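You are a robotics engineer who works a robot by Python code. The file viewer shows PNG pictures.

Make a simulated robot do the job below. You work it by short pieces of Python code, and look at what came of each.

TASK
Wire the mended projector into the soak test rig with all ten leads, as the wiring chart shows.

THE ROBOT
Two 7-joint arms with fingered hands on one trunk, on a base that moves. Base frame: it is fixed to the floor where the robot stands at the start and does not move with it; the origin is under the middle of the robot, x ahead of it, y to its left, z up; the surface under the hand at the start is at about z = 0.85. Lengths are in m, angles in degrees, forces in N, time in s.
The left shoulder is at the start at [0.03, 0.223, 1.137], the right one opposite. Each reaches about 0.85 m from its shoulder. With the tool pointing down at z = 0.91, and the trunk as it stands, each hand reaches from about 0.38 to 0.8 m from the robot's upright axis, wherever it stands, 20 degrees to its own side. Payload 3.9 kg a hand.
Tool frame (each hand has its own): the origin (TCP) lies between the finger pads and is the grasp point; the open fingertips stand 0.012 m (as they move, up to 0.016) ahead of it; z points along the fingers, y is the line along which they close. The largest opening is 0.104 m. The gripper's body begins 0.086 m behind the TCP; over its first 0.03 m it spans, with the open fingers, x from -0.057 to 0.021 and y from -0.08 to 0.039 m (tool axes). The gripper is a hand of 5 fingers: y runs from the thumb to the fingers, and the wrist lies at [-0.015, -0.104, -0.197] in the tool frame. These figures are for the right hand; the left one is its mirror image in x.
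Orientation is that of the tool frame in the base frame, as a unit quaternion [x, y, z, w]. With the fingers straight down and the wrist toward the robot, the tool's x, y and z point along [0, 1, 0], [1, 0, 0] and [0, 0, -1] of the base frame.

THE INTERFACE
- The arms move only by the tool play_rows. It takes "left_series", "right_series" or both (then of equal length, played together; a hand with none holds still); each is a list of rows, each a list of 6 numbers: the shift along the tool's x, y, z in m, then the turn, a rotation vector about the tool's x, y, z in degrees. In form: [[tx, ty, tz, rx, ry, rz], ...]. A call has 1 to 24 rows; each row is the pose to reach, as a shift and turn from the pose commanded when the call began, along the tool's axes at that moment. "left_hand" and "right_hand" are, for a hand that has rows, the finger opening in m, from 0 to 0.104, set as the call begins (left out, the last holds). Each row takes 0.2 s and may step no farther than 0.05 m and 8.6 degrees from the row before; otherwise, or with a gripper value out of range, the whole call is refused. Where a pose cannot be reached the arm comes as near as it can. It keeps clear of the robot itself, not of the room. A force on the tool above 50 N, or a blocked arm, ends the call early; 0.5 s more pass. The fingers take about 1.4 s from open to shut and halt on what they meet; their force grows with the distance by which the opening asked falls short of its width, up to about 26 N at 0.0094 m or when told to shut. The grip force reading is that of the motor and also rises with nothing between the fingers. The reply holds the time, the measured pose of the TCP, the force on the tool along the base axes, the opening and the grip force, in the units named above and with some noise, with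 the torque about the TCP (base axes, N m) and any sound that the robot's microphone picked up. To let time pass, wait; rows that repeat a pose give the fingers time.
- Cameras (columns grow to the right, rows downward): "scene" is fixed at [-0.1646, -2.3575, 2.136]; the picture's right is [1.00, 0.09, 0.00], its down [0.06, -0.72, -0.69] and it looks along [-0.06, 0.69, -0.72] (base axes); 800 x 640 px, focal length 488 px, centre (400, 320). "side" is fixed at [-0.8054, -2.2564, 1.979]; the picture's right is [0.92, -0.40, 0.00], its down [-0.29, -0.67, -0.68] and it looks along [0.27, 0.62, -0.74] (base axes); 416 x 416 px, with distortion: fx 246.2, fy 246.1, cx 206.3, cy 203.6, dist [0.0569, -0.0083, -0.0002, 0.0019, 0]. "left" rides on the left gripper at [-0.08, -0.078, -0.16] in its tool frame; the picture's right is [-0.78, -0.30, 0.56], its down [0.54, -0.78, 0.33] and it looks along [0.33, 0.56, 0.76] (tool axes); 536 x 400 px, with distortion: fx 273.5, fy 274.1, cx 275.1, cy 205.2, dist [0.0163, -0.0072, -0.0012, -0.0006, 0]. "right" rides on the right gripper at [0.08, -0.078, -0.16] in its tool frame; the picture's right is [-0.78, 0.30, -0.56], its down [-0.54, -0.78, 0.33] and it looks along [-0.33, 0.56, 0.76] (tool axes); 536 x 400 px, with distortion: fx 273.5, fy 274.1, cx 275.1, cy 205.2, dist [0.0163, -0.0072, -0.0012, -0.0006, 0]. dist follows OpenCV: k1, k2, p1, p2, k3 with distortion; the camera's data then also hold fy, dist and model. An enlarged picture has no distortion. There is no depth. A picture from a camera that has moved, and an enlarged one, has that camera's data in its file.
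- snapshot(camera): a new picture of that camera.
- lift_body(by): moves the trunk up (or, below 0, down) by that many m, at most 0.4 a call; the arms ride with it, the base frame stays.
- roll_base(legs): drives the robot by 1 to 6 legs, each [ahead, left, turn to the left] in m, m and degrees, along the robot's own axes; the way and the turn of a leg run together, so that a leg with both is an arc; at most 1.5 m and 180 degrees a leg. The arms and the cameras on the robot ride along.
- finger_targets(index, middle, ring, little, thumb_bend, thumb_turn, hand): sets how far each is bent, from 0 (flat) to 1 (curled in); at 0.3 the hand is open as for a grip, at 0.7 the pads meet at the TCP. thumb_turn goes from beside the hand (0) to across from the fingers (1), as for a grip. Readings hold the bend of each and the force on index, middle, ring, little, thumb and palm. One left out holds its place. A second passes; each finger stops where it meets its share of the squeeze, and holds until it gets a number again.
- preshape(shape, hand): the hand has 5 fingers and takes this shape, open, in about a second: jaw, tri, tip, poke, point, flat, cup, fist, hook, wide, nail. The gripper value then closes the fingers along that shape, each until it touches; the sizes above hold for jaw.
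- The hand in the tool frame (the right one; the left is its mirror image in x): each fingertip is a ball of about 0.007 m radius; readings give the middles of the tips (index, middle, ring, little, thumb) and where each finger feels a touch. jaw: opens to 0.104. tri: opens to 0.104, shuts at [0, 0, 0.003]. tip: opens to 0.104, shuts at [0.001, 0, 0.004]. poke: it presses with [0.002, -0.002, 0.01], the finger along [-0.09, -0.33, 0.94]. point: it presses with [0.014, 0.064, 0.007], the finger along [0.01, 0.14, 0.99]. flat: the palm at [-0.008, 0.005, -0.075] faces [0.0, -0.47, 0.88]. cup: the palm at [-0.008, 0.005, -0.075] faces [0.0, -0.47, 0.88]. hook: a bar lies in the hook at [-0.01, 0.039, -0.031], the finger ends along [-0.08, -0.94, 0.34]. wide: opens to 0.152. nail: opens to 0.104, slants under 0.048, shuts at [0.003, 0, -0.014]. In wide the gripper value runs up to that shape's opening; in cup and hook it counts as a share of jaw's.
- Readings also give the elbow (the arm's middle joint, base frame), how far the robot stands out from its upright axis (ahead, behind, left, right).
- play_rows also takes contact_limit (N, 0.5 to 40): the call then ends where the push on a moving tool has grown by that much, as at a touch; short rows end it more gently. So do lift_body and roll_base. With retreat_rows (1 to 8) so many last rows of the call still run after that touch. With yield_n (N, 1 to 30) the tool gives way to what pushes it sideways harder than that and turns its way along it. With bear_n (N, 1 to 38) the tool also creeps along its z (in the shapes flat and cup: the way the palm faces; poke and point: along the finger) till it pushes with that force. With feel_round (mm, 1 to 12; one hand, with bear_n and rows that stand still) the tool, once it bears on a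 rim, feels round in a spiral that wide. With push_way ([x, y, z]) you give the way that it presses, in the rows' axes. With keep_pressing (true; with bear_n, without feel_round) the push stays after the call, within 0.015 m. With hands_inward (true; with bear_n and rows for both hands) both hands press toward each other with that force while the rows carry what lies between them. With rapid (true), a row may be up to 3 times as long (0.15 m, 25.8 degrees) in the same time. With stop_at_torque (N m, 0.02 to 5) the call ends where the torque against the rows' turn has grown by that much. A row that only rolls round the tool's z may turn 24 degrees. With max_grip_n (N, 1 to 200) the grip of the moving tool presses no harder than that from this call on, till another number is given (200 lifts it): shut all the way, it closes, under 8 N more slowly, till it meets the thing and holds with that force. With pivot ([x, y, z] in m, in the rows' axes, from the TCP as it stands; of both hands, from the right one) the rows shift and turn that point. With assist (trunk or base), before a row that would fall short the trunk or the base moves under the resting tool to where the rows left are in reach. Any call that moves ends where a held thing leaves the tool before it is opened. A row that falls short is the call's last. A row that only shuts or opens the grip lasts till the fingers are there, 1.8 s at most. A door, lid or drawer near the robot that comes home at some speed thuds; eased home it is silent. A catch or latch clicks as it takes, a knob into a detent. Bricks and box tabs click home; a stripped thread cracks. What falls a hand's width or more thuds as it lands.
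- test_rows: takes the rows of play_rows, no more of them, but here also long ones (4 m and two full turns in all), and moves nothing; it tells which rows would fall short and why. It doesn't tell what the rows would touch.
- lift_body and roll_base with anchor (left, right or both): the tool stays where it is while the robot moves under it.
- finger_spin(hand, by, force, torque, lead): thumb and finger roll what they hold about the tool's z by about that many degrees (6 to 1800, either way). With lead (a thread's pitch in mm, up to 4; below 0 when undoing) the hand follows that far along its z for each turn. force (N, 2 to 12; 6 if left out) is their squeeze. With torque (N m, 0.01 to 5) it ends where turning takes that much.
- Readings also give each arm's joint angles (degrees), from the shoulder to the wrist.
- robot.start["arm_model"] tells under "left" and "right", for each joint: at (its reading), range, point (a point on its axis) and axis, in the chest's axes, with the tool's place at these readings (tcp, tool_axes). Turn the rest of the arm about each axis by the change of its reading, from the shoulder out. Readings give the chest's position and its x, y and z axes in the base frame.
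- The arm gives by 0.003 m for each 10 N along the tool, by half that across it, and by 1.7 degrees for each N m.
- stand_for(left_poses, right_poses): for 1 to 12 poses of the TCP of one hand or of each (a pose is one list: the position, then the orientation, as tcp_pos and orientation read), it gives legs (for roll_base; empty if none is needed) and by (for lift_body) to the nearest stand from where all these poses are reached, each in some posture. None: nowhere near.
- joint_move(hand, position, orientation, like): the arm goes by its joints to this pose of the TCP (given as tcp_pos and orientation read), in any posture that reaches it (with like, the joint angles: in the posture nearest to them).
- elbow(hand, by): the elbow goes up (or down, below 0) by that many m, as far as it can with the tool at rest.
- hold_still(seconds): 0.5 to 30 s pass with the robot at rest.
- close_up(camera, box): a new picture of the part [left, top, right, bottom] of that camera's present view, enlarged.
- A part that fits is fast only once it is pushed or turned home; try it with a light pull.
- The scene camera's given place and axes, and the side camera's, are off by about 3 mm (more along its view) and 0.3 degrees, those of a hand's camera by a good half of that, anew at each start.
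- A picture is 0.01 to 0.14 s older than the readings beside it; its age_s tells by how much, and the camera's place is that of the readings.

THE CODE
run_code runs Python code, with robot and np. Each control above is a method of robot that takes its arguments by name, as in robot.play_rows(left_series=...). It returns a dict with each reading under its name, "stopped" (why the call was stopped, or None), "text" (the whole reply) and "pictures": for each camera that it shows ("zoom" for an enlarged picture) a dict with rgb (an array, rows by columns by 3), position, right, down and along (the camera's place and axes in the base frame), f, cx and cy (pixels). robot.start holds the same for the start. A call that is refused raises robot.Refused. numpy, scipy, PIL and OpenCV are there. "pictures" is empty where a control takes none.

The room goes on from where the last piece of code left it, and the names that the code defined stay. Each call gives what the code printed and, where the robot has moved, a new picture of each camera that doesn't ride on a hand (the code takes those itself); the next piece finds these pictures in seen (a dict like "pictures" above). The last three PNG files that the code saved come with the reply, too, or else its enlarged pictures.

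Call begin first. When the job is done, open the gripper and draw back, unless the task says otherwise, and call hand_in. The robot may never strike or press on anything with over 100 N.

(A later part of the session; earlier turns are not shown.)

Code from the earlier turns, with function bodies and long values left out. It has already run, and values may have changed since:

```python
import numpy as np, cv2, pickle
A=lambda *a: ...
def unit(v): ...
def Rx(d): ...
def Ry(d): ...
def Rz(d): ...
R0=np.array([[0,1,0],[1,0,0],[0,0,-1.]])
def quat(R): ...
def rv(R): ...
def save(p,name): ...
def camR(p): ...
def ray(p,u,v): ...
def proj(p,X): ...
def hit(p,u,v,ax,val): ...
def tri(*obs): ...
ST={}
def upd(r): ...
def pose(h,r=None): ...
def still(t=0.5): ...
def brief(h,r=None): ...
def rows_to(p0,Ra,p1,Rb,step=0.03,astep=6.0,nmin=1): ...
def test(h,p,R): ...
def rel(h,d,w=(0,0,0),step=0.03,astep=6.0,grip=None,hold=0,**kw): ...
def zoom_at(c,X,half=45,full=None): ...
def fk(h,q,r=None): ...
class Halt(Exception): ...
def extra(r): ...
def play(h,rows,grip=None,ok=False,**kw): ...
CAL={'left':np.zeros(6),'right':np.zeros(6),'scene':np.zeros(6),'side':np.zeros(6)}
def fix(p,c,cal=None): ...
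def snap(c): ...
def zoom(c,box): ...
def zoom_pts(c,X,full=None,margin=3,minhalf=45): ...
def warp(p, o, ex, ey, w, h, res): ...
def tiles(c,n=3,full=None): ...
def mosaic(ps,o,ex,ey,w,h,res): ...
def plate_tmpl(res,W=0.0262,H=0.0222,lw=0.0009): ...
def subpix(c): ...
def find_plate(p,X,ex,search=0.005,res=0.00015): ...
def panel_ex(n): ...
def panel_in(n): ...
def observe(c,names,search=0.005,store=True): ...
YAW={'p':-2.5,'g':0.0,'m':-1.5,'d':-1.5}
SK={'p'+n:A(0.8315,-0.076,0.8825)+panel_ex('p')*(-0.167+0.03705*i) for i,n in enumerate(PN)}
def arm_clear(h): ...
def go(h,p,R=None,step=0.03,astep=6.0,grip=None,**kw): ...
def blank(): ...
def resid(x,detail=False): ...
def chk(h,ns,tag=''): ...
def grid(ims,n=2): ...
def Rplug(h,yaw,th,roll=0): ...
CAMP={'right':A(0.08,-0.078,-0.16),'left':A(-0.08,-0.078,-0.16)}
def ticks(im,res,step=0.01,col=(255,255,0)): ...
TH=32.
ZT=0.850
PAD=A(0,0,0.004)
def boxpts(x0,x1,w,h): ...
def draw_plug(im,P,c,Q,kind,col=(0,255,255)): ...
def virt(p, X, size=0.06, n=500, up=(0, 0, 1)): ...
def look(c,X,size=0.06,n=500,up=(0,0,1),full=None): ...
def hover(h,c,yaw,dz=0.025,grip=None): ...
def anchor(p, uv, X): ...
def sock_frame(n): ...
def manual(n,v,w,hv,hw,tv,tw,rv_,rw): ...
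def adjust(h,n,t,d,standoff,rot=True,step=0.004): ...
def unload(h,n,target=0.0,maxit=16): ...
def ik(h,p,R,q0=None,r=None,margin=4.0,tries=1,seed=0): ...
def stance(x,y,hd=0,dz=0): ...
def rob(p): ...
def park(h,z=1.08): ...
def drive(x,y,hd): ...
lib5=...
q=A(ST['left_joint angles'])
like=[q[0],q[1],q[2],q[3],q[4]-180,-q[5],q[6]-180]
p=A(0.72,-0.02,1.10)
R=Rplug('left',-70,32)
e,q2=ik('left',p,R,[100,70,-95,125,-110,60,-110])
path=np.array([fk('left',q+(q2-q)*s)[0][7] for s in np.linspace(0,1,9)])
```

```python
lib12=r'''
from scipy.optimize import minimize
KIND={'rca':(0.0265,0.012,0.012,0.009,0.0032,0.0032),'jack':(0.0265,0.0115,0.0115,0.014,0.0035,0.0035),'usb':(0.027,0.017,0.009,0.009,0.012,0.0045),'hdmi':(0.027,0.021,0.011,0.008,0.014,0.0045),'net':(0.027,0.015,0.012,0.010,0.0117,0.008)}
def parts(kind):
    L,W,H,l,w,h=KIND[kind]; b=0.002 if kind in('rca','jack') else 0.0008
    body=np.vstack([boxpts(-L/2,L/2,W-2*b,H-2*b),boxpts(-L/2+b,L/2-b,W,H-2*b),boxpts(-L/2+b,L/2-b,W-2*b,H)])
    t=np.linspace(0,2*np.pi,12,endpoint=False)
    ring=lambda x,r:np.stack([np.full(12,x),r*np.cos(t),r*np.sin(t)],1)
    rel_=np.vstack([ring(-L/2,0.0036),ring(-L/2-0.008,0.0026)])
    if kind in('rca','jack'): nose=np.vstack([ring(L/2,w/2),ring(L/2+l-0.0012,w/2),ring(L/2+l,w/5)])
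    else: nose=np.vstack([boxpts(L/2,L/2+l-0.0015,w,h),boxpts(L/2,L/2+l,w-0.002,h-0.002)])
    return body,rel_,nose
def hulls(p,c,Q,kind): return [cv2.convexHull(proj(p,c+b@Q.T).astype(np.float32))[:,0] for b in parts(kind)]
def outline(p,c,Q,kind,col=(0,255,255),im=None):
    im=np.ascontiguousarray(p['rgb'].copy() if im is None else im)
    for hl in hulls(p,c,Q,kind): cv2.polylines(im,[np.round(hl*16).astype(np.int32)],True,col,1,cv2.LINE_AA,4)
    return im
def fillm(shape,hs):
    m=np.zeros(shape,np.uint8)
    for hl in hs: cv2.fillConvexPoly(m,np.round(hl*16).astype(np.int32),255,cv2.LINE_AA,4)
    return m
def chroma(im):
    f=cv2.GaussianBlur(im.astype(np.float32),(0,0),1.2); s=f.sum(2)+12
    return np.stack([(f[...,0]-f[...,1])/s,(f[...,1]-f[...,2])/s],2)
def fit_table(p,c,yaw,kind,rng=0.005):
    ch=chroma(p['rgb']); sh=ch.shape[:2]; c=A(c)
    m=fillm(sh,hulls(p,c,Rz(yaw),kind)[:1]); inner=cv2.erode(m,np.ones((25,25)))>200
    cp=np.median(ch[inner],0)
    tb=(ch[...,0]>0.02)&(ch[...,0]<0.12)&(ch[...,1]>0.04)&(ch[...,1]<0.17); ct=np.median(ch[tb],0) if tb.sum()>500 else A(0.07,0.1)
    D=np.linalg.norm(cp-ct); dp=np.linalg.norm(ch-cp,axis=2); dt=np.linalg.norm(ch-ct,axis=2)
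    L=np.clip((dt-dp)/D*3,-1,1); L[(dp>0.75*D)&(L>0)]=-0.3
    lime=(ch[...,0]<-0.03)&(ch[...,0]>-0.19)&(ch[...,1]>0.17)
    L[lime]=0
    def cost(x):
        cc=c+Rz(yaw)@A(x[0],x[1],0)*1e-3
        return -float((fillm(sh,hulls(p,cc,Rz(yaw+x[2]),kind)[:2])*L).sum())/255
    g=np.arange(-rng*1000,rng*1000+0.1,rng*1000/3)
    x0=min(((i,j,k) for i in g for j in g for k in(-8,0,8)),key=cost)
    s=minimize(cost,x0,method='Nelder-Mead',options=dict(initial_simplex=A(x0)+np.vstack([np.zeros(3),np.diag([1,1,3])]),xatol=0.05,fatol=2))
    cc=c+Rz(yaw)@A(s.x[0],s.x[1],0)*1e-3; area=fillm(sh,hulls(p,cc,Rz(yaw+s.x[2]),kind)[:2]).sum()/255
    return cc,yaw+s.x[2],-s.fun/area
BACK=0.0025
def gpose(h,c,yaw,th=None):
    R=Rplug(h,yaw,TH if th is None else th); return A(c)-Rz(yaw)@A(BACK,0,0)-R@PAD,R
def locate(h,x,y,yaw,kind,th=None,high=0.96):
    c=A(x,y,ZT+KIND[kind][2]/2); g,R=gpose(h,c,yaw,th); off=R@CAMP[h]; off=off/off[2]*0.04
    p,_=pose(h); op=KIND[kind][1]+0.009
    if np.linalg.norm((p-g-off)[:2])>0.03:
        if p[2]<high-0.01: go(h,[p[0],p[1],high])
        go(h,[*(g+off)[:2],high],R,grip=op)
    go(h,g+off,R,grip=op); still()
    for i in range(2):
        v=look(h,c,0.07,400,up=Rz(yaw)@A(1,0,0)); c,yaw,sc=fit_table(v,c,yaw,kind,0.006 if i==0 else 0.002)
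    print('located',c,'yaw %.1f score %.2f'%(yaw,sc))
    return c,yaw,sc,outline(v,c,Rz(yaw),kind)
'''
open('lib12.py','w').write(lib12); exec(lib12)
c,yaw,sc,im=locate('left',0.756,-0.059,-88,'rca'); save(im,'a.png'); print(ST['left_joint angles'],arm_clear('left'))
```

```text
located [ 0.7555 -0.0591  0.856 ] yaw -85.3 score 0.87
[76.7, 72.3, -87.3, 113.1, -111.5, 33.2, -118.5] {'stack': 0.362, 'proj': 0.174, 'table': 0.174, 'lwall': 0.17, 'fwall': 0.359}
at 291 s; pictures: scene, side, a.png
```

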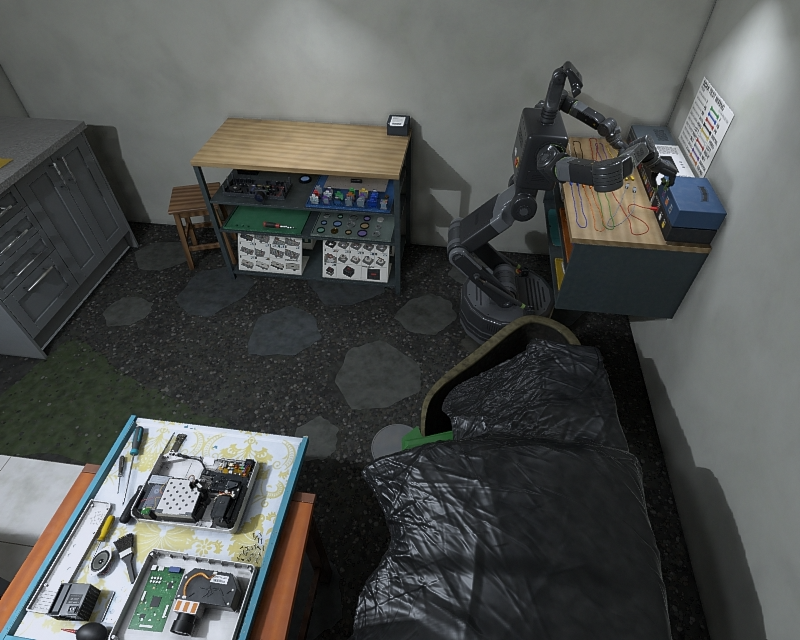

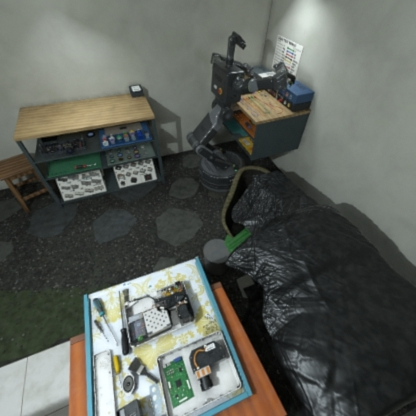

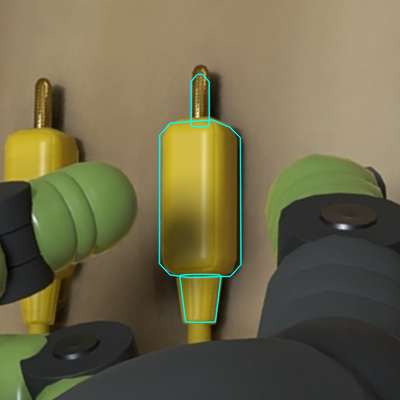

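```python
lib13=r'''
KIND['rca']=(0.0265,0.012,0.012,0.010,0.0032,0.0032)
def fine(h,p,R,tol=0.0012):
    for i in range(2):
        p0,Ra=pose(h); e=A(p)-p0; w=rv(R@Ra.T)
        if np.linalg.norm(e)<tol and np.linalg.norm(w)<0.7: break
        rel(h,e,w,step=0.005,hold=1)
def touch(h,d=0.02,lim=2.5):
    r=rel(h,[0,0,-d],step=0.002,contact_limit=lim,ok=True); return r
QUIET=('stopped in row',)
def play(h,rows,grip=None,ok=False,**kw):
    a={h+'_series':rows}
    if grip is not None: a[h+'_hand']=float(grip)
    r=upd(robot.play_rows(**a,**kw))
    e=extra(r); e2=' | '.join(x for x in e.split(' | ') if 'changed by as much as was asked' not in x)
    if e2: print('  >>',e2)
    if 'leant' in e or (r['stopped'] and not ok): raise Halt(e)
    return r
def grasp(h,c,yaw,kind,th=None,zmax=0.8655,lift=0.035):
    g,R=gpose(h,c,yaw,th); g[2]=0.863
    go(h,g+A(0,0,0.024),R,step=0.01); go(h,g+A(0,0,0.014),R,step=0.005); fine(h,g+A(0,0,0.014),R)
    r=touch(h); p,_=pose(h)
    v=look(h,c,0.07,400,up=Rz(yaw)@A(1,0,0)); c,yaw2,sc=fit_table(v,c,yaw,kind,0.003)
    g,_=gpose(h,c,yaw,th); e=Rz(-yaw)@(g-p); ims=[outline(v,c,Rz(yaw2),kind)]
    print('touch z %.4f err mm %s dyaw %.1f score %.2f ff %s'%(p[2],np.round(e[:2]*1000,1),yaw2-yaw,sc,ST[h+'_finger forces']))
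    if p[2]>zmax or not r['stopped'] or sc<0.5:
        save(grid(ims),'a.png'); raise Halt('touch-down not as expected')
    if abs(e[0])>0.0012 or abs(e[1])>0.002 or abs(yaw2-yaw)>3:
        rel(h,[0,0,0.003],step=0.003); rel(h,Rz(yaw)@A(e[0],e[1],0),(0,0,yaw2-yaw),step=0.002,astep=2,hold=1); touch(h,0.008)
        print('  again z %.4f'%pose(h)[0][2])
    play(h,[[0]*6]*4,0.0,max_grip_n=200)
    r=rel(h,[0,0,lift],step=0.006,ok=True); still()
    print('held gap',ST[h+'_finger_gap'],'ff',ST[h+'_finger forces'],r['stopped'])
    p,R=pose(h); ims.append(look(h,p+R@PAD,0.07,400,up=Rz(yaw)@A(1,0,0))['rgb'])
    if ST[h+'_finger forces'][0]<3:
        save(grid(ims),'a.png'); raise Halt('no hold')
    return ims
'''
open('lib13.py','w').write(lib13); exec(lib13)
ims=grasp('left',c,yaw,'rca'); save(grid(ims),'a.png')
```

```text
touch z 0.8636 err mm [-0.1  1.6] dyaw -0.5 score 0.86 ff [0.0, 0.1, 0.0, 0.0, 0.4, 0.1]
held gap 0.0096 ff [10.3, 0.1, 0.1, 0.1, 10.3, 0.0] None
at 301 s; pictures: scene, side, a.png
```

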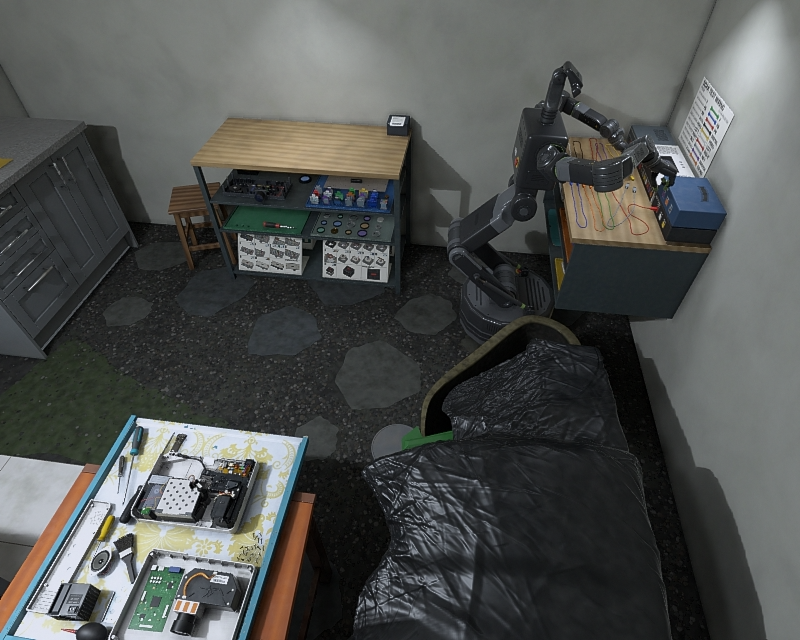

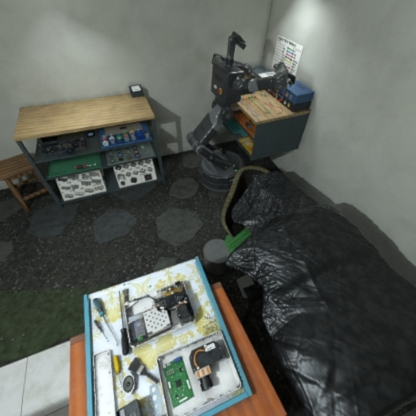

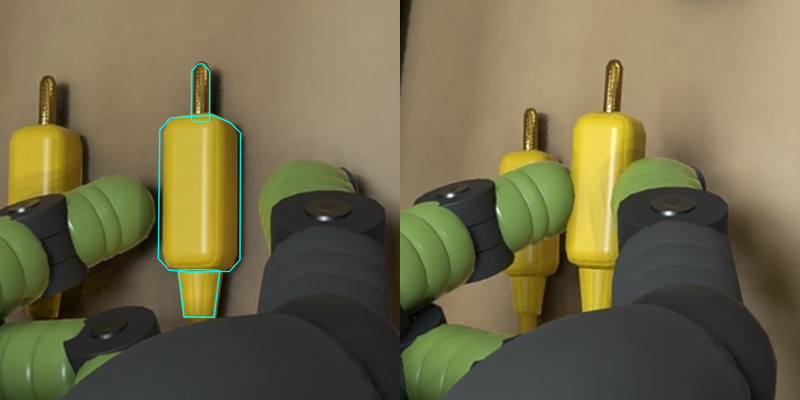

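```python
go('left',[0.745,-0.07,0.95],Rplug('left',-75,TH))
go('left',[0.72,-0.16,0.96],Rplug('left',-25,TH)); print(ST['left_joint angles'])
drive(0.25,-0.285,-36); brief('left')
n='dVIDEO'; S=SK[n]; a=panel_in(n)
Rt=Rplug('left',YAW['d']+2,TH+3)
print(test('left',S-a*0.012+A(0,0,0.007),Rt).split('\n')[0])
go('left',S-a*0.07+A(0,0,0.04),Rt); print(ST['left_joint angles'],arm_clear('left'))
go('left',S-a*0.042+A(0,0,0.007),Rt,step=0.015); brief('left')
for ps,pp in [(60,[0.68,-0.68,0.95]),(65,[0.68,-0.66,0.95]),(55,[0.68,-0.70,0.95])]:
    R=Rz(ps)@Ry(-30)@R0; e,q=ik('right',A(pp),R); print(ps,round(e,1),np.round(q),A(pp)+R@CAMP['right'])
still()
v=look('left',S-a*0.025,0.075,500,up=a); w=look('scene',S-a*0.025,0.075,500)
save(grid([v,w]),'a.png'); save(zoom('scene',[550,130,700,250]),'b.png')
```

```text
[85.1, 33.2, -88.0, 125.7, -140.1, 114.5, -22.4]
base [0.2527, -0.2868, -37.0] 
left p [ 0.702  -0.4634  0.9607] rot [-31.2  -7.8  27.4] F [-0.5, 0.3, 0.4] T [0.02, -0.02, 0.01] gap 0.0097 gf 12.1 ff [10.5, 0.0, 0.1, 0.0, 10.4, 0.0] stop None
every row is in reach
[99.4, 5.3, -112.9, 78.0, -96.3, 115.9, 27.6] {'stack': 0.173, 'proj': 0.266, 'table': 0.189, 'lwall': 0.538, 'fwall': 0.345}
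left p [ 0.7692 -0.4886  0.8896] rot [-27.2 -26.9  86.9] F [0.6, 0.2, -0.7] T [0.0, -0.03, 0.0] gap 0.009 gf 11.2 ff [10.7, 0.1, 0.1, 0.0, 10.4, 0.0] stop None
60 0.0 [ 101.   16. -141.   45. -155.  -74. -111.] [ 0.5369 -0.7678  1.0496]
65 0.0 [ 101.   13. -141.   42. -155.  -78. -111.] [ 0.5451 -0.7599  1.0496]
55 0.0 [ 102.   18. -141.   46. -154.  -70. -110.] [ 0.5298 -0.775   1.0496]
at 323 s; pictures: scene, side, a.png, b.png
```

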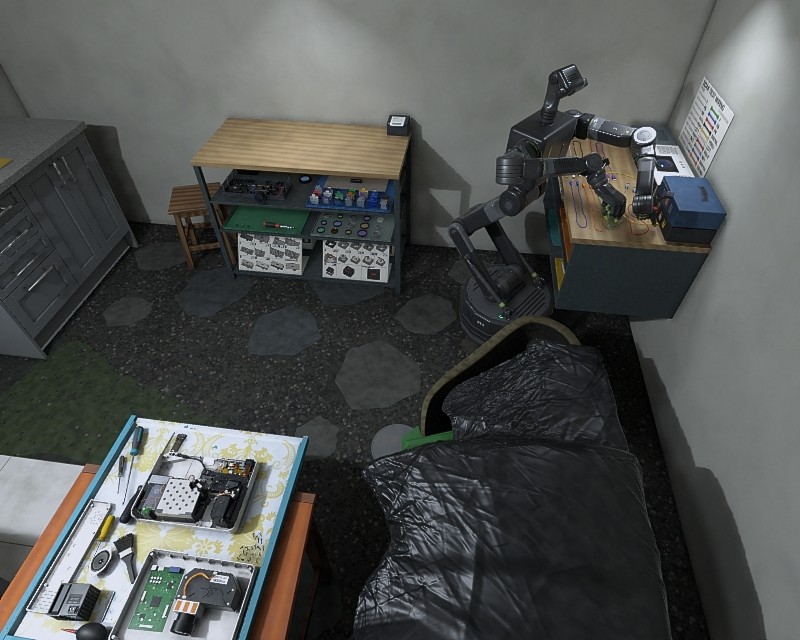

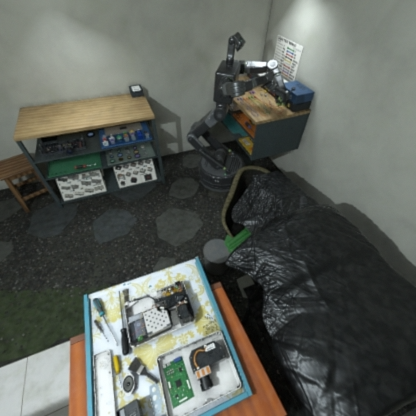

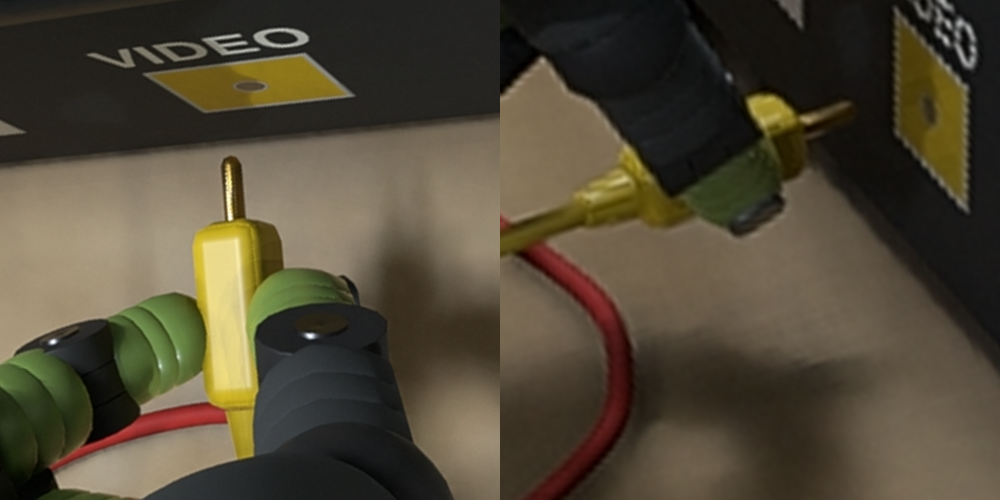

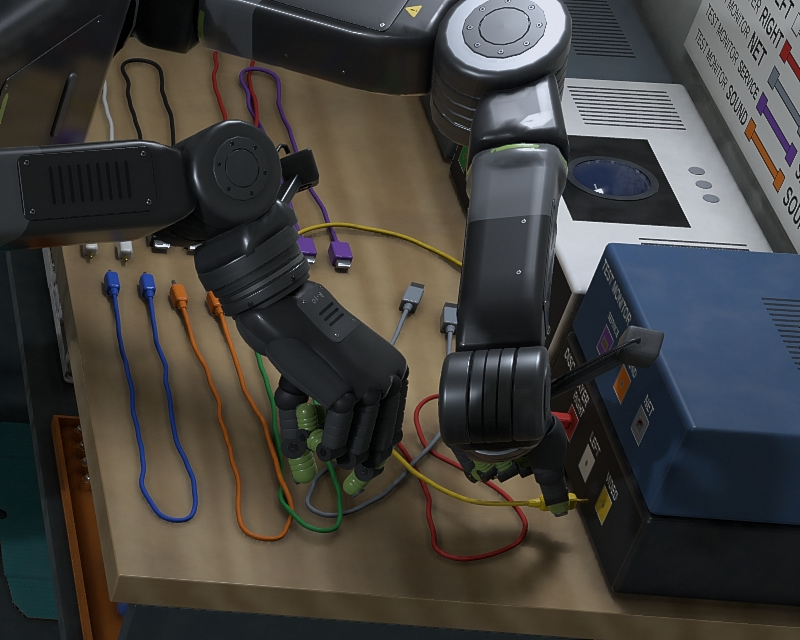

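```python
t,d=manual(n,v,w,(250,86),(429,110),(231,156),(353,108),(244,420),(80,208))
adjust('left',n,t,d,0.005); still(); brief('left'); print(ST['left_joint angles'])
v=look('left',S-a*0.02,0.07,500,up=a); w=look('scene',S-a*0.02,0.07,500)
save(grid([v,w]),'a.png')
```

```text
tip offset mm [-11.43   2.33   1.96] err [0.12, 0.12] yaw -0.4 pitch up 8.0
left p [ 0.7768 -0.4927  0.8909] rot [-20.8 -21.1  88.4] F [-0.1, -0.6, -0.2] T [0.02, -0.02, -0.01] gap 0.0081 gf 11.4 ff [10.1, 0.0, 0.0, 0.0, 10.0, 0.0] stop None
[97.3, 4.9, -116.4, 65.8, -94.1, 108.5, 13.9]
at 328 s; pictures: scene, side, a.png
```

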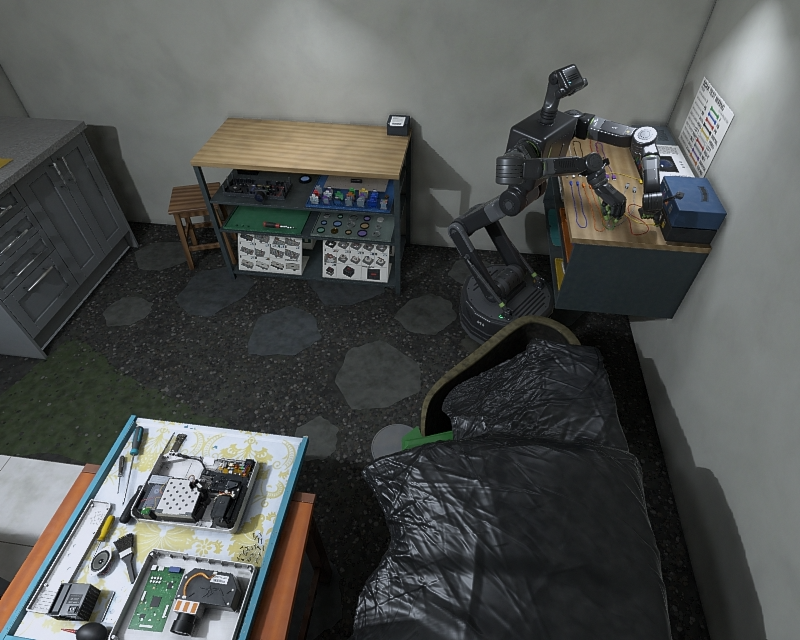

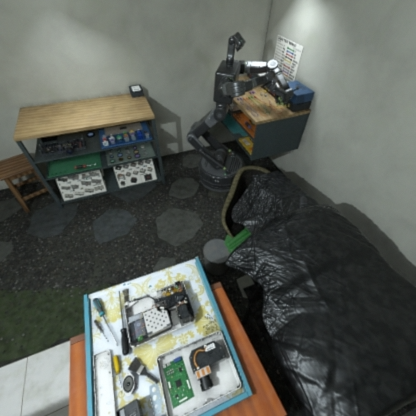

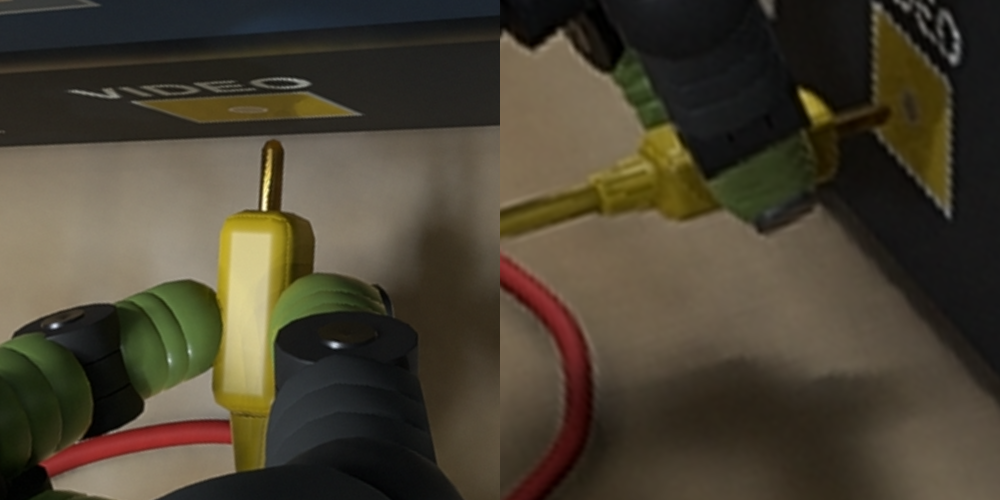

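```python
t,d=manual(n,v,w,(247,110),(410,105),(274,140),(390,111),(259,385),(95,195))
adjust('left',n,t,d,0.003); still(); brief('left')
v=look('left',S-a*0.02,0.07,500,up=a); w=look('scene',S-a*0.02,0.07,500)
save(grid([v,w]),'a.png')
```

```text
tip offset mm [-5.22 -5.24  3.07] err [0.36, 0.36] yaw -7.1 pitch up 7.6
left p [ 0.7819 -0.4904  0.8924] rot [-13.8 -16.9  96.2] F [0.2, 0.6, -0.1] T [0.0, 0.02, 0.01] gap 0.0092 gf 11.6 ff [10.1, 0.0, 0.0, 0.0, 9.8, 0.1] stop None
at 336 s; pictures: scene, side, a.png
```

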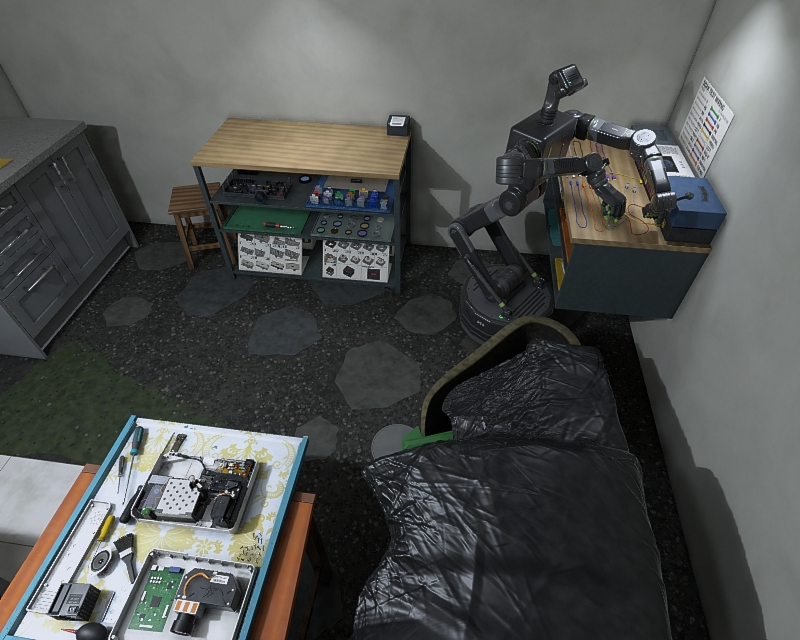

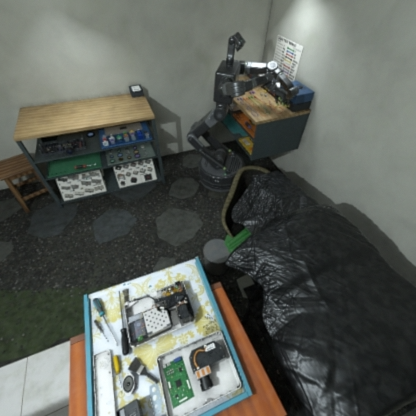

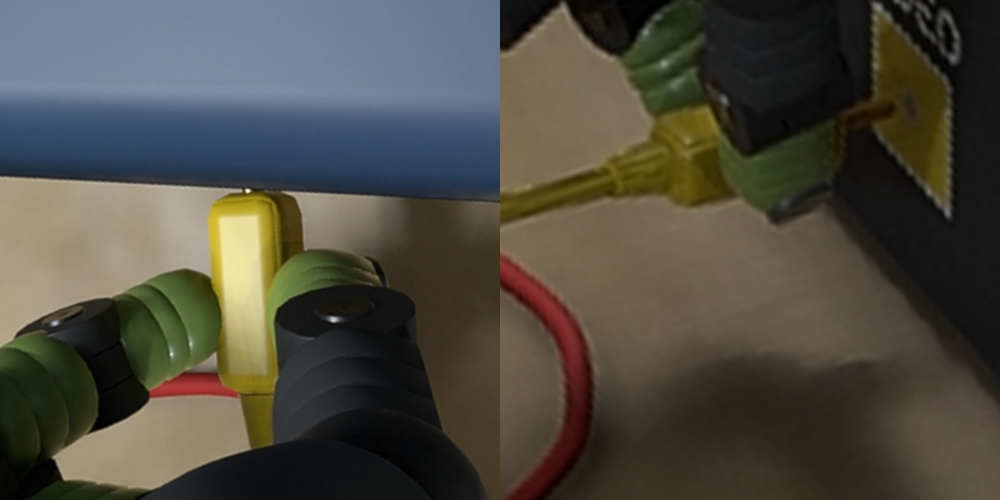

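```python
p,R=pose('left'); tipv=a*0.027+A(0,0,-0.007)
Rn=Rplug('left',YAW['d']+6,28); Rc=Rn@R.T
rel('left',tipv-Rc@tipv-a*0.004,rv(Rc),step=0.004,astep=1.5,hold=3); still(); brief('left')
v=look('left',S-a*0.02,0.07,600,up=a); w=look('scene',S-a*0.02,0.07,600)
def axis_mark(p,n,col=(0,255,255)):
    im=np.ascontiguousarray(p['rgb'].copy()); uv=proj(p,np.array([SK[n]-panel_in(n)*s for s in np.arange(0,0.061,0.01)]))
    for u in uv: cv2.circle(im,tuple(np.round(u*16).astype(int)),24,col,1,cv2.LINE_AA,4)
    return im
save(grid([axis_mark(v,n),axis_mark(w,n)]),'a.png')
```

```text
left p [ 0.7764 -0.4888  0.8872] rot [-21.1 -22.7  91.9] F [-0.2, 0.0, -0.5] T [-0.01, -0.04, 0.0] gap 0.0092 gf 11.7 ff [9.9, 0.0, 0.2, 0.1, 9.8, 0.1] stop None
at 342 s; pictures: scene, side, a.png
```

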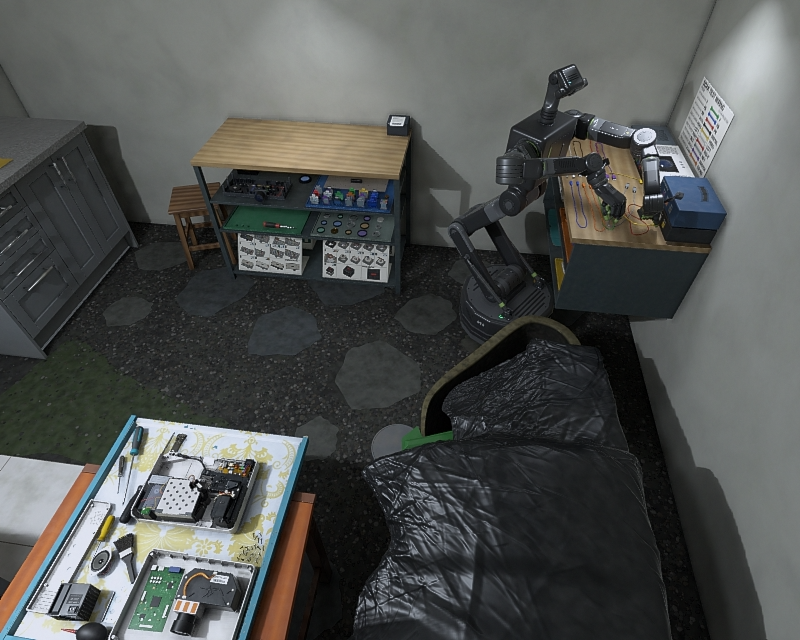

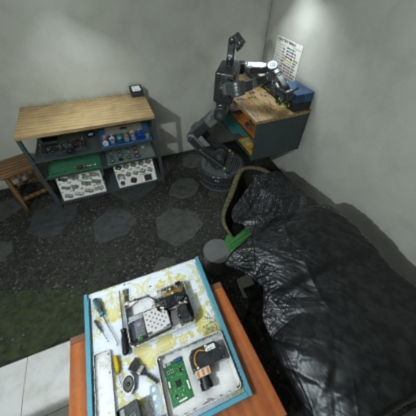

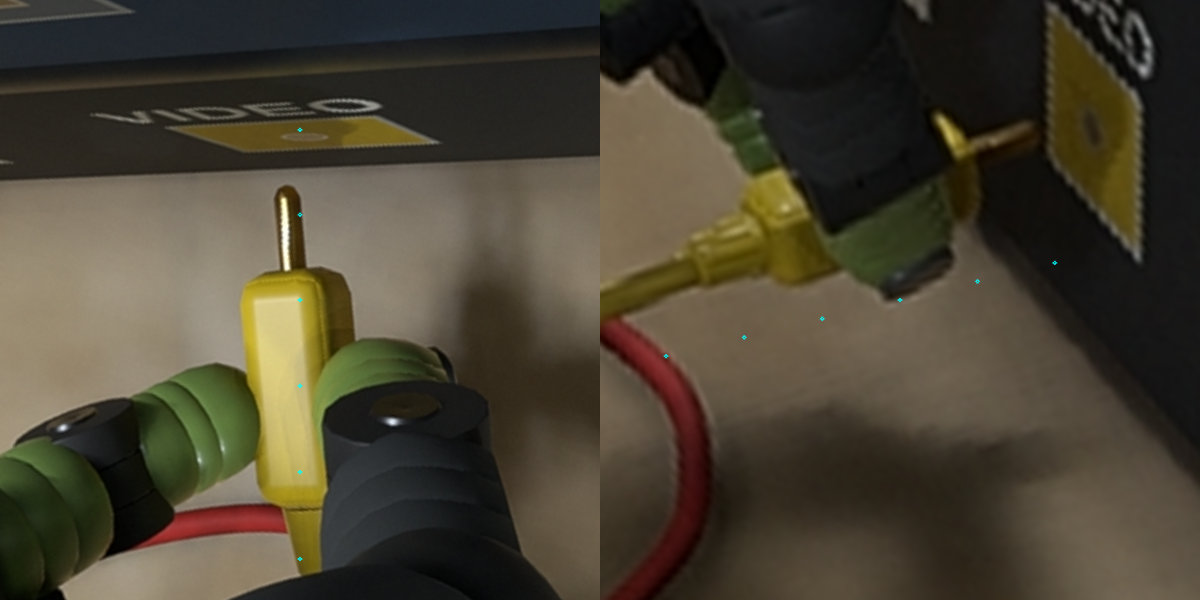

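```python
t,d=manual(n,v,w,(304,137),(492,127),(286,185),(440,130),(312,490),(95,261))
q=anchor(w,(492,127),S); CAL['scene'][:3]+=camR(snap('scene')).T@(q['position']-w['position']); print(CAL['scene'])
adjust('left',n,t,d,0.003,rot=False); still(); brief('left')
v=look('left',S-a*0.02,0.07,500,up=a); w=look('scene',S-a*0.02,0.07,500)
save(grid([axis_mark(v,n),axis_mark(w,n)]),'a.png')
```

```text
tip offset mm [-5.53  2.48 -0.35] err [0.03, 0.03] yaw 2.4 pitch up 6.8
[-0.008   0.0127  0.0068  0.      0.      0.    ]
left p [ 0.7778 -0.4898  0.8883] rot [-21.1 -22.7  91.9] F [0.3, -0.4, -0.3] T [-0.02, 0.0, -0.03] gap 0.0093 gf 11.6 ff [10.9, 0.0, 0.0, 0.1, 10.7, 0.0] stop None
at 343 s; pictures: scene, side, a.png
```

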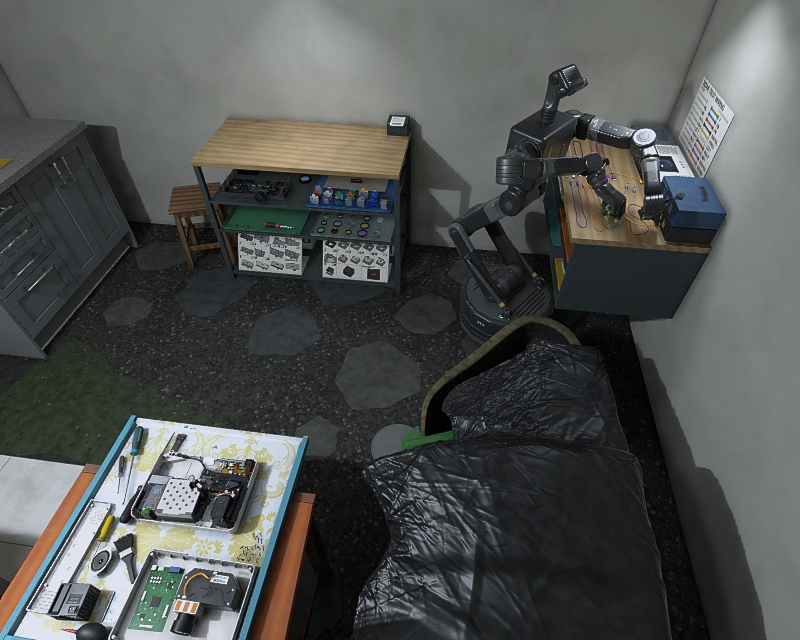

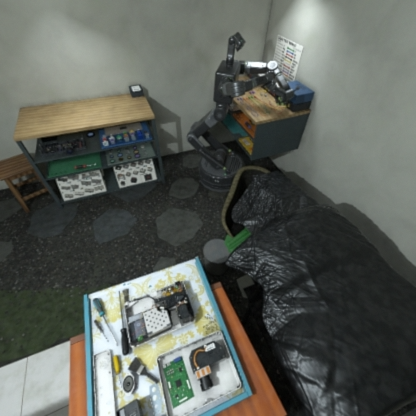

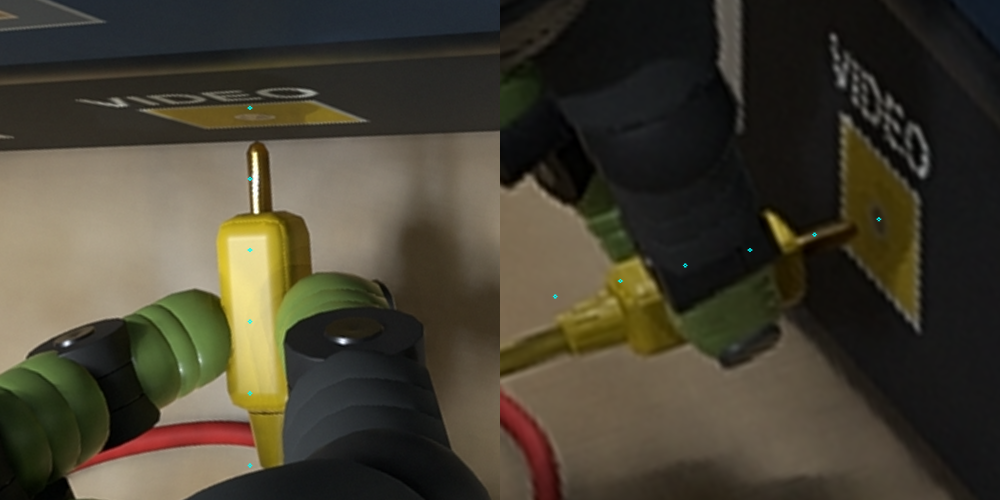

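```python
lib14=r'''
def axis_mark(p,n,col=(0,255,255)):
    im=np.ascontiguousarray(p['rgb'].copy()); uv=proj(p,np.array([SK[n]-panel_in(n)*s for s in np.arange(0,0.061,0.01)]))
    for u in uv: cv2.circle(im,tuple(np.round(u*16).astype(int)),24,col,1,cv2.LINE_AA,4)
    return im
def views(h,n,obs,back=0.02,size=0.07,N=500,fn='a.png',extra_ims=()):
    global V,W_
    X=SK[n]-panel_in(n)*back
    V=look(h,X,size,N,up=panel_in(n)); W_=look(obs,X,size,N)
    save(grid([axis_mark(V,n),axis_mark(W_,n)]+list(extra_ims),2 if len(extra_ims)!=1 else 3),fn); return V,W_
def stat(h,n,r,tag=''):
    F=sock_frame(n); f=F.T@A(r.get(h+'_mean force',r[h+'_force']))
    print('  ',tag,np.round(F.T@(pose(h)[0]-SK[n])*1000,1),'F',np.round(f,1),'grip',r[h+'_finger forces'][0],r[h+'_finger_gap']); return f
def push(h,n,standoff,d=None,fmax=20,lever=0.026):
    a=panel_in(n); F=sock_frame(n); snapd=False
    r=rel(h,a*(standoff+0.003),step=0.001,hold=2,contact_limit=5,ok=True); f=stat(h,n,r,'enter')
    if d is not None:
        lat=(d-a*(d@a))*lever
        if np.linalg.norm(lat)>0.001: r=rel(h,lat+a*0.001,step=0.001,hold=2,ok=True); f=stat(h,n,r,'level')
    for i in range(14):
        r=rel(h,a*(0.003 if f[0]>-7 else 0.002),step=0.001,hold=2,ok=True); f=stat(h,n,r,'push')
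        if 'heard' in r['text']: snapd=True; break
        if f[0]<-fmax or r['stopped']: break
    if snapd:
        for i in range(3):
            if f[0]<-12: break
            r=rel(h,a*0.002,step=0.001,hold=2,ok=True); f=stat(h,n,r,'seat')
    return snapd
def unload(h,n,target=0.0,maxit=12,gain=0.0006):
    a=panel_in(n); F=sock_frame(n); f=F.T@A(still()[h+'_mean force'])
    for i in range(maxit):
        if abs(f[0]-target)<1.0: break
        d=np.clip((f[0]-target)*gain,-0.004,0.004)
        r=rel(h,a*d,step=0.002,hold=2,ok=True); f=F.T@A(r[h+'_mean force'])
    print('   at %.1f N:'%target,np.round(F.T@(pose(h)[0]-SK[n])*1000,1),np.round(f,1))
    return f
def release(h,n,kind,pull=2.5):
    a=panel_in(n)
    if pull: unload(h,n,pull)
    unload(h,n,0)
    play(h,[[0]*6]*4,KIND[kind][1]+0.008)
    rel(h,-a*0.006+A(0,0,0.022),step=0.006); rel(h,-a*0.02+A(0,0,0.035),step=0.02); still()
'''
open('lib14.py','w').write(lib14); exec(lib14)
ok=push('left',n,0.0035,d); print(ok)
if ok: release('left',n,'rca')
views('left',n,'scene',0.015)
```

```text
enter [-26.4  -3.5   7.1] F [-2.4  1.2 -0.2] grip 21.2 0.009
   level [-25.4  -0.5   8.1] F [-2.8 -0.4 -0.7] grip 22.5 0.0081
   push [-24.   -1.9   9. ] F [-4.9 -0.3 -0.3] grip 22.8 0.0081
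   push [-22.7  -2.1   9.2] F [-7.4  0.4 -0.1] grip 23.1 0.0081
   push [-22.   -0.8  11.1] F [-10.    0.3   0.2] grip 23.2 0.0081
  >> heard: snap
   push [-17.9  -2.6  10.1] F [-8.  -0.4 -0.1] grip 24.0 0.0084
   seat [-17.1  -2.2  10.2] F [-10.4   0.4  -1. ] grip 25.3 0.0082
   seat [-16.8  -2.   10.4] F [-12.6   0.7  -0.7] grip 24.1 0.0081
True
   at 2.5 N: [-19.9  -1.3   9.7] [ 2.8 -1.7 -2.4]
   at 0.0 N: [-18.6  -2.2   8.5] [ 0.6 -2.5 -0.9]
at 364 s; pictures: scene, side, a.png
```

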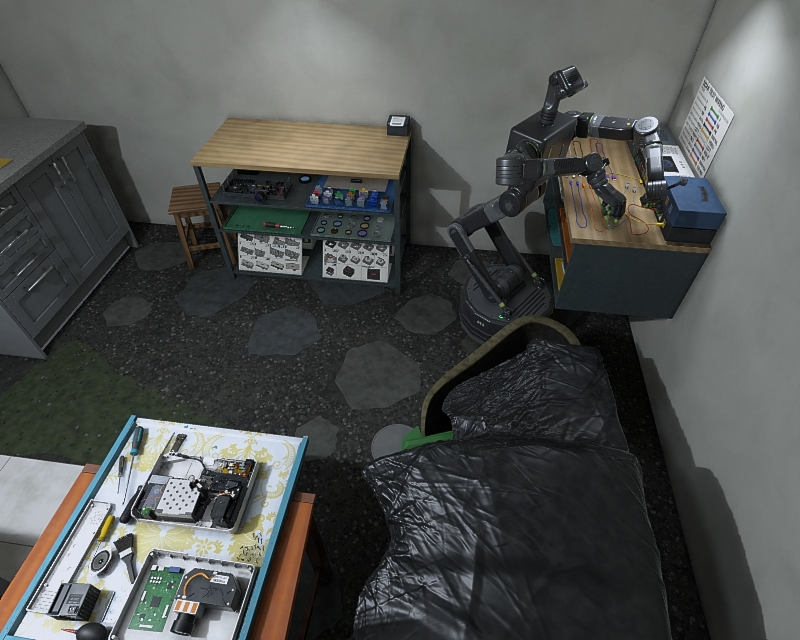

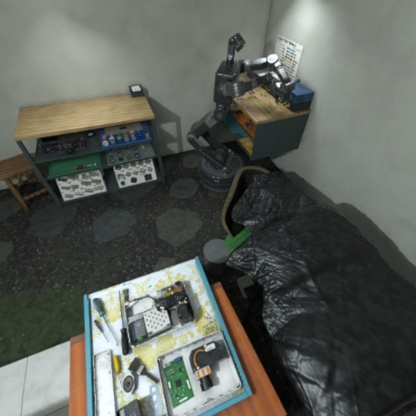

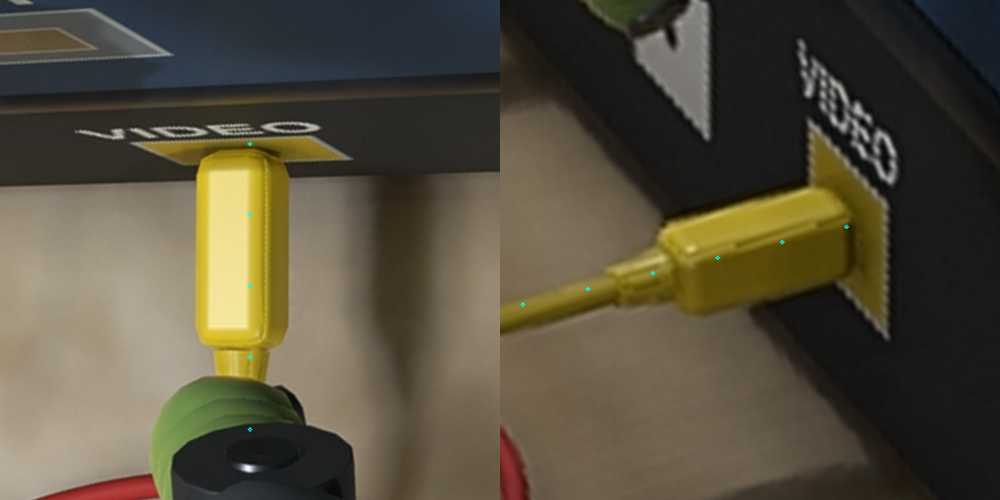

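```python
lib15=r'''
HANDPOLY=np.array([(243,265),(255,215),(290,178),(345,148),(380,155),(536,255),(536,400),(420,400),(360,312),(300,328),(245,300)],float)
def handmask(p,full,o,ex,ey,w,h,res):
    poly=HANDPOLY.copy()
    if full['cam']=='left': poly[:,0]=550-poly[:,0]
    m=np.zeros(full['rgb'].shape,np.uint8); cv2.fillPoly(m,[poly.astype(np.int32)],(255,255,255))
    q=dict(full); q['rgb']=m
    return warp(q,o,ex,ey,w,h,res)[0][...,0]>20
def survey(cams=('left','right'),o=(0.65,-0.08,0.856),w=1.0,h=0.46,res=0.0008,fn='s.png',prev=()):
    global SURV
    sets=list(prev)+[tiles(c,3) for c in cams]; ex,ey=A(0,-1,0),A(-1,0,0); out=None; best=None
    for T in sets:
        im=mosaic(T,o,ex,ey,w,h,res); m=warp(T[0],o,ex,ey,w,h,res)[1]
        if T[0]['cam'] in('left','right'): m&=~handmask(None,T[0],o,ex,ey,w,h,res)
        ny,nx=m.shape; gx,gy=np.meshgrid((np.arange(nx)-(nx-1)/2)*res,(np.arange(ny)-(ny-1)/2)*res)
        X=A(o)+gx[...,None]*ex+gy[...,None]*ey; dist=np.linalg.norm(X-T[0]['position'],axis=2); dist[~m]=9
        if out is None: out=im*m[...,None].astype(np.uint8); best=dist
        else: k=dist<best; out[k]=im[k]; best=np.minimum(best,dist)
    out=np.ascontiguousarray(out); ny,nx=best.shape
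    for y in np.arange(-0.6,0.5,0.05):
        u=int(round((o[1]-y)/res+(nx-1)/2))
        if 0<=u<nx and abs(round(y*10)-y*10)<0.01: cv2.putText(out,'%.1f'%y,(u-12,ny-4),0,0.4,(255,255,255),1)
        for x in np.arange(0.4,0.9,0.05):
            v=int(round((o[0]-x)/res+(ny-1)/2))
            if 0<=u<nx and 0<=v<ny: cv2.circle(out,(u,v),1,(255,255,255),-1)
    for x in np.arange(0.4,0.9,0.1):
        v=int(round((o[0]-x)/res+(ny-1)/2))
        if 0<=v<ny: cv2.putText(out,'%.1f'%x,(2,v+4),0,0.4,(255,255,255),1)
    save(out,fn); SURV=(A(o),res,nx,ny); return sets
def spx(u,v):
    o,res,nx,ny=SURV; return A(o[0]-(v-(ny-1)/2)*res,o[1]-(u-(nx-1)/2)*res)
def splug(tip,rear,kind):
    # from survey pixels of the nose's tip and the cord end of the boot
    t,r=spx(*tip),spx(*rear); d=unit(t-r); L=KIND[kind]
    c=((t-d*(L[3]+L[0]/2))+(r+d*(0.008+L[0]/2)))/2
    return float(c[0]),float(c[1]),float(np.degrees(np.arctan2(d[1],d[0])))
def look_poses():
    hd=ST['robot x, y, heading'][2]
    go('left',[0.66,0.06,1.14],Ry(12)@Rx(-8)@R0); go('right',[0.66,-0.40,1.14],Ry(12)@Rx(8)@R0); still()
'''
open('lib15.py','w').write(lib15); exec(lib15)
go('left',[0.72,-0.44,1.05],Rplug('left',-30,30)); go('left',[0.70,-0.38,1.08],Rplug('left',-80,25)); print(ST['left_joint angles'])
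drive(0.25,-0.26,0)
print(test('left',[0.66,0.06,1.14],Ry(12)@Rx(-8)@R0).split('\n')[0],test('right',[0.66,-0.40,1.14],Ry(12)@Rx(8)@R0).split('\n')[0])
look_poses(); survey();
```

```text
[142.4, 50.7, -119.6, 137.1, -105.7, 82.6, -41.1]
base [0.2483, -0.2571, -0.4] 
every row is in reach every row is in reach
at 381 s; pictures: scene, side, s.png
```

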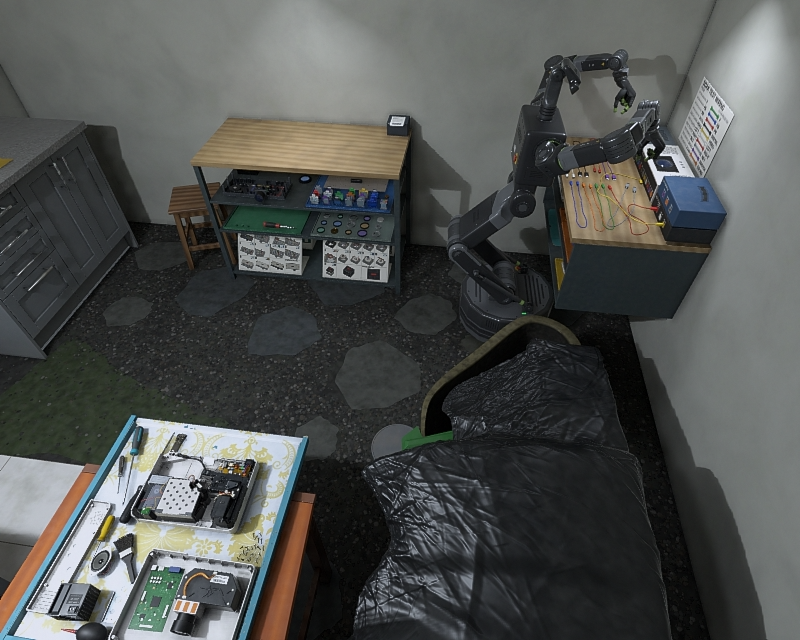

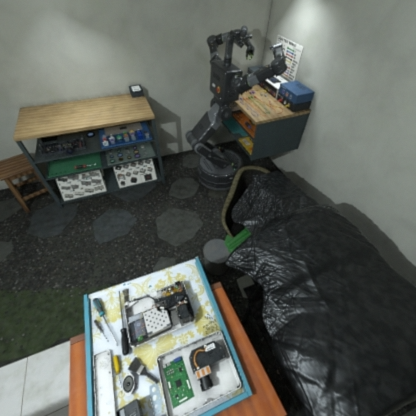

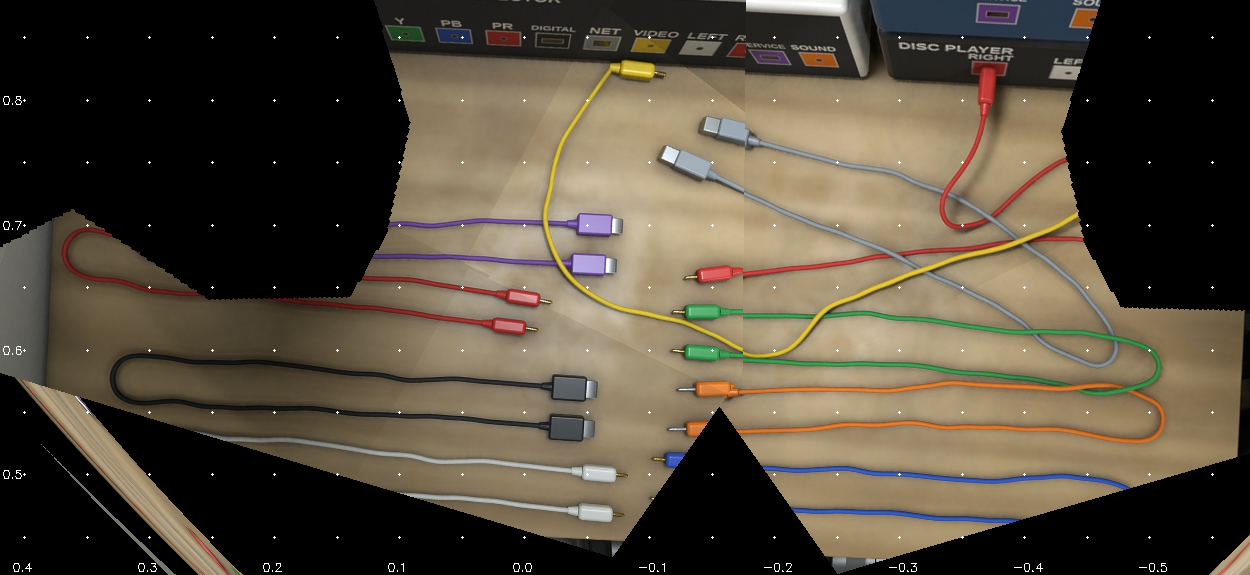

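```python
park('right')
go('left',[0.73,-0.02,0.95],Rplug('left',-50,25)); still()
X=A(0.80,-0.06,0.856)
v=look('left',X,0.13,600,up=(1,0,0)); w=look('scene',X,0.13,600)
save(grid([v,w]),'a.png'); print(v['position'])
```

```text
!! off by 0.0037 m 0.6 deg
[ 0.6737 -0.0725  1.1258]
at 386 s; pictures: scene, side, a.png
```

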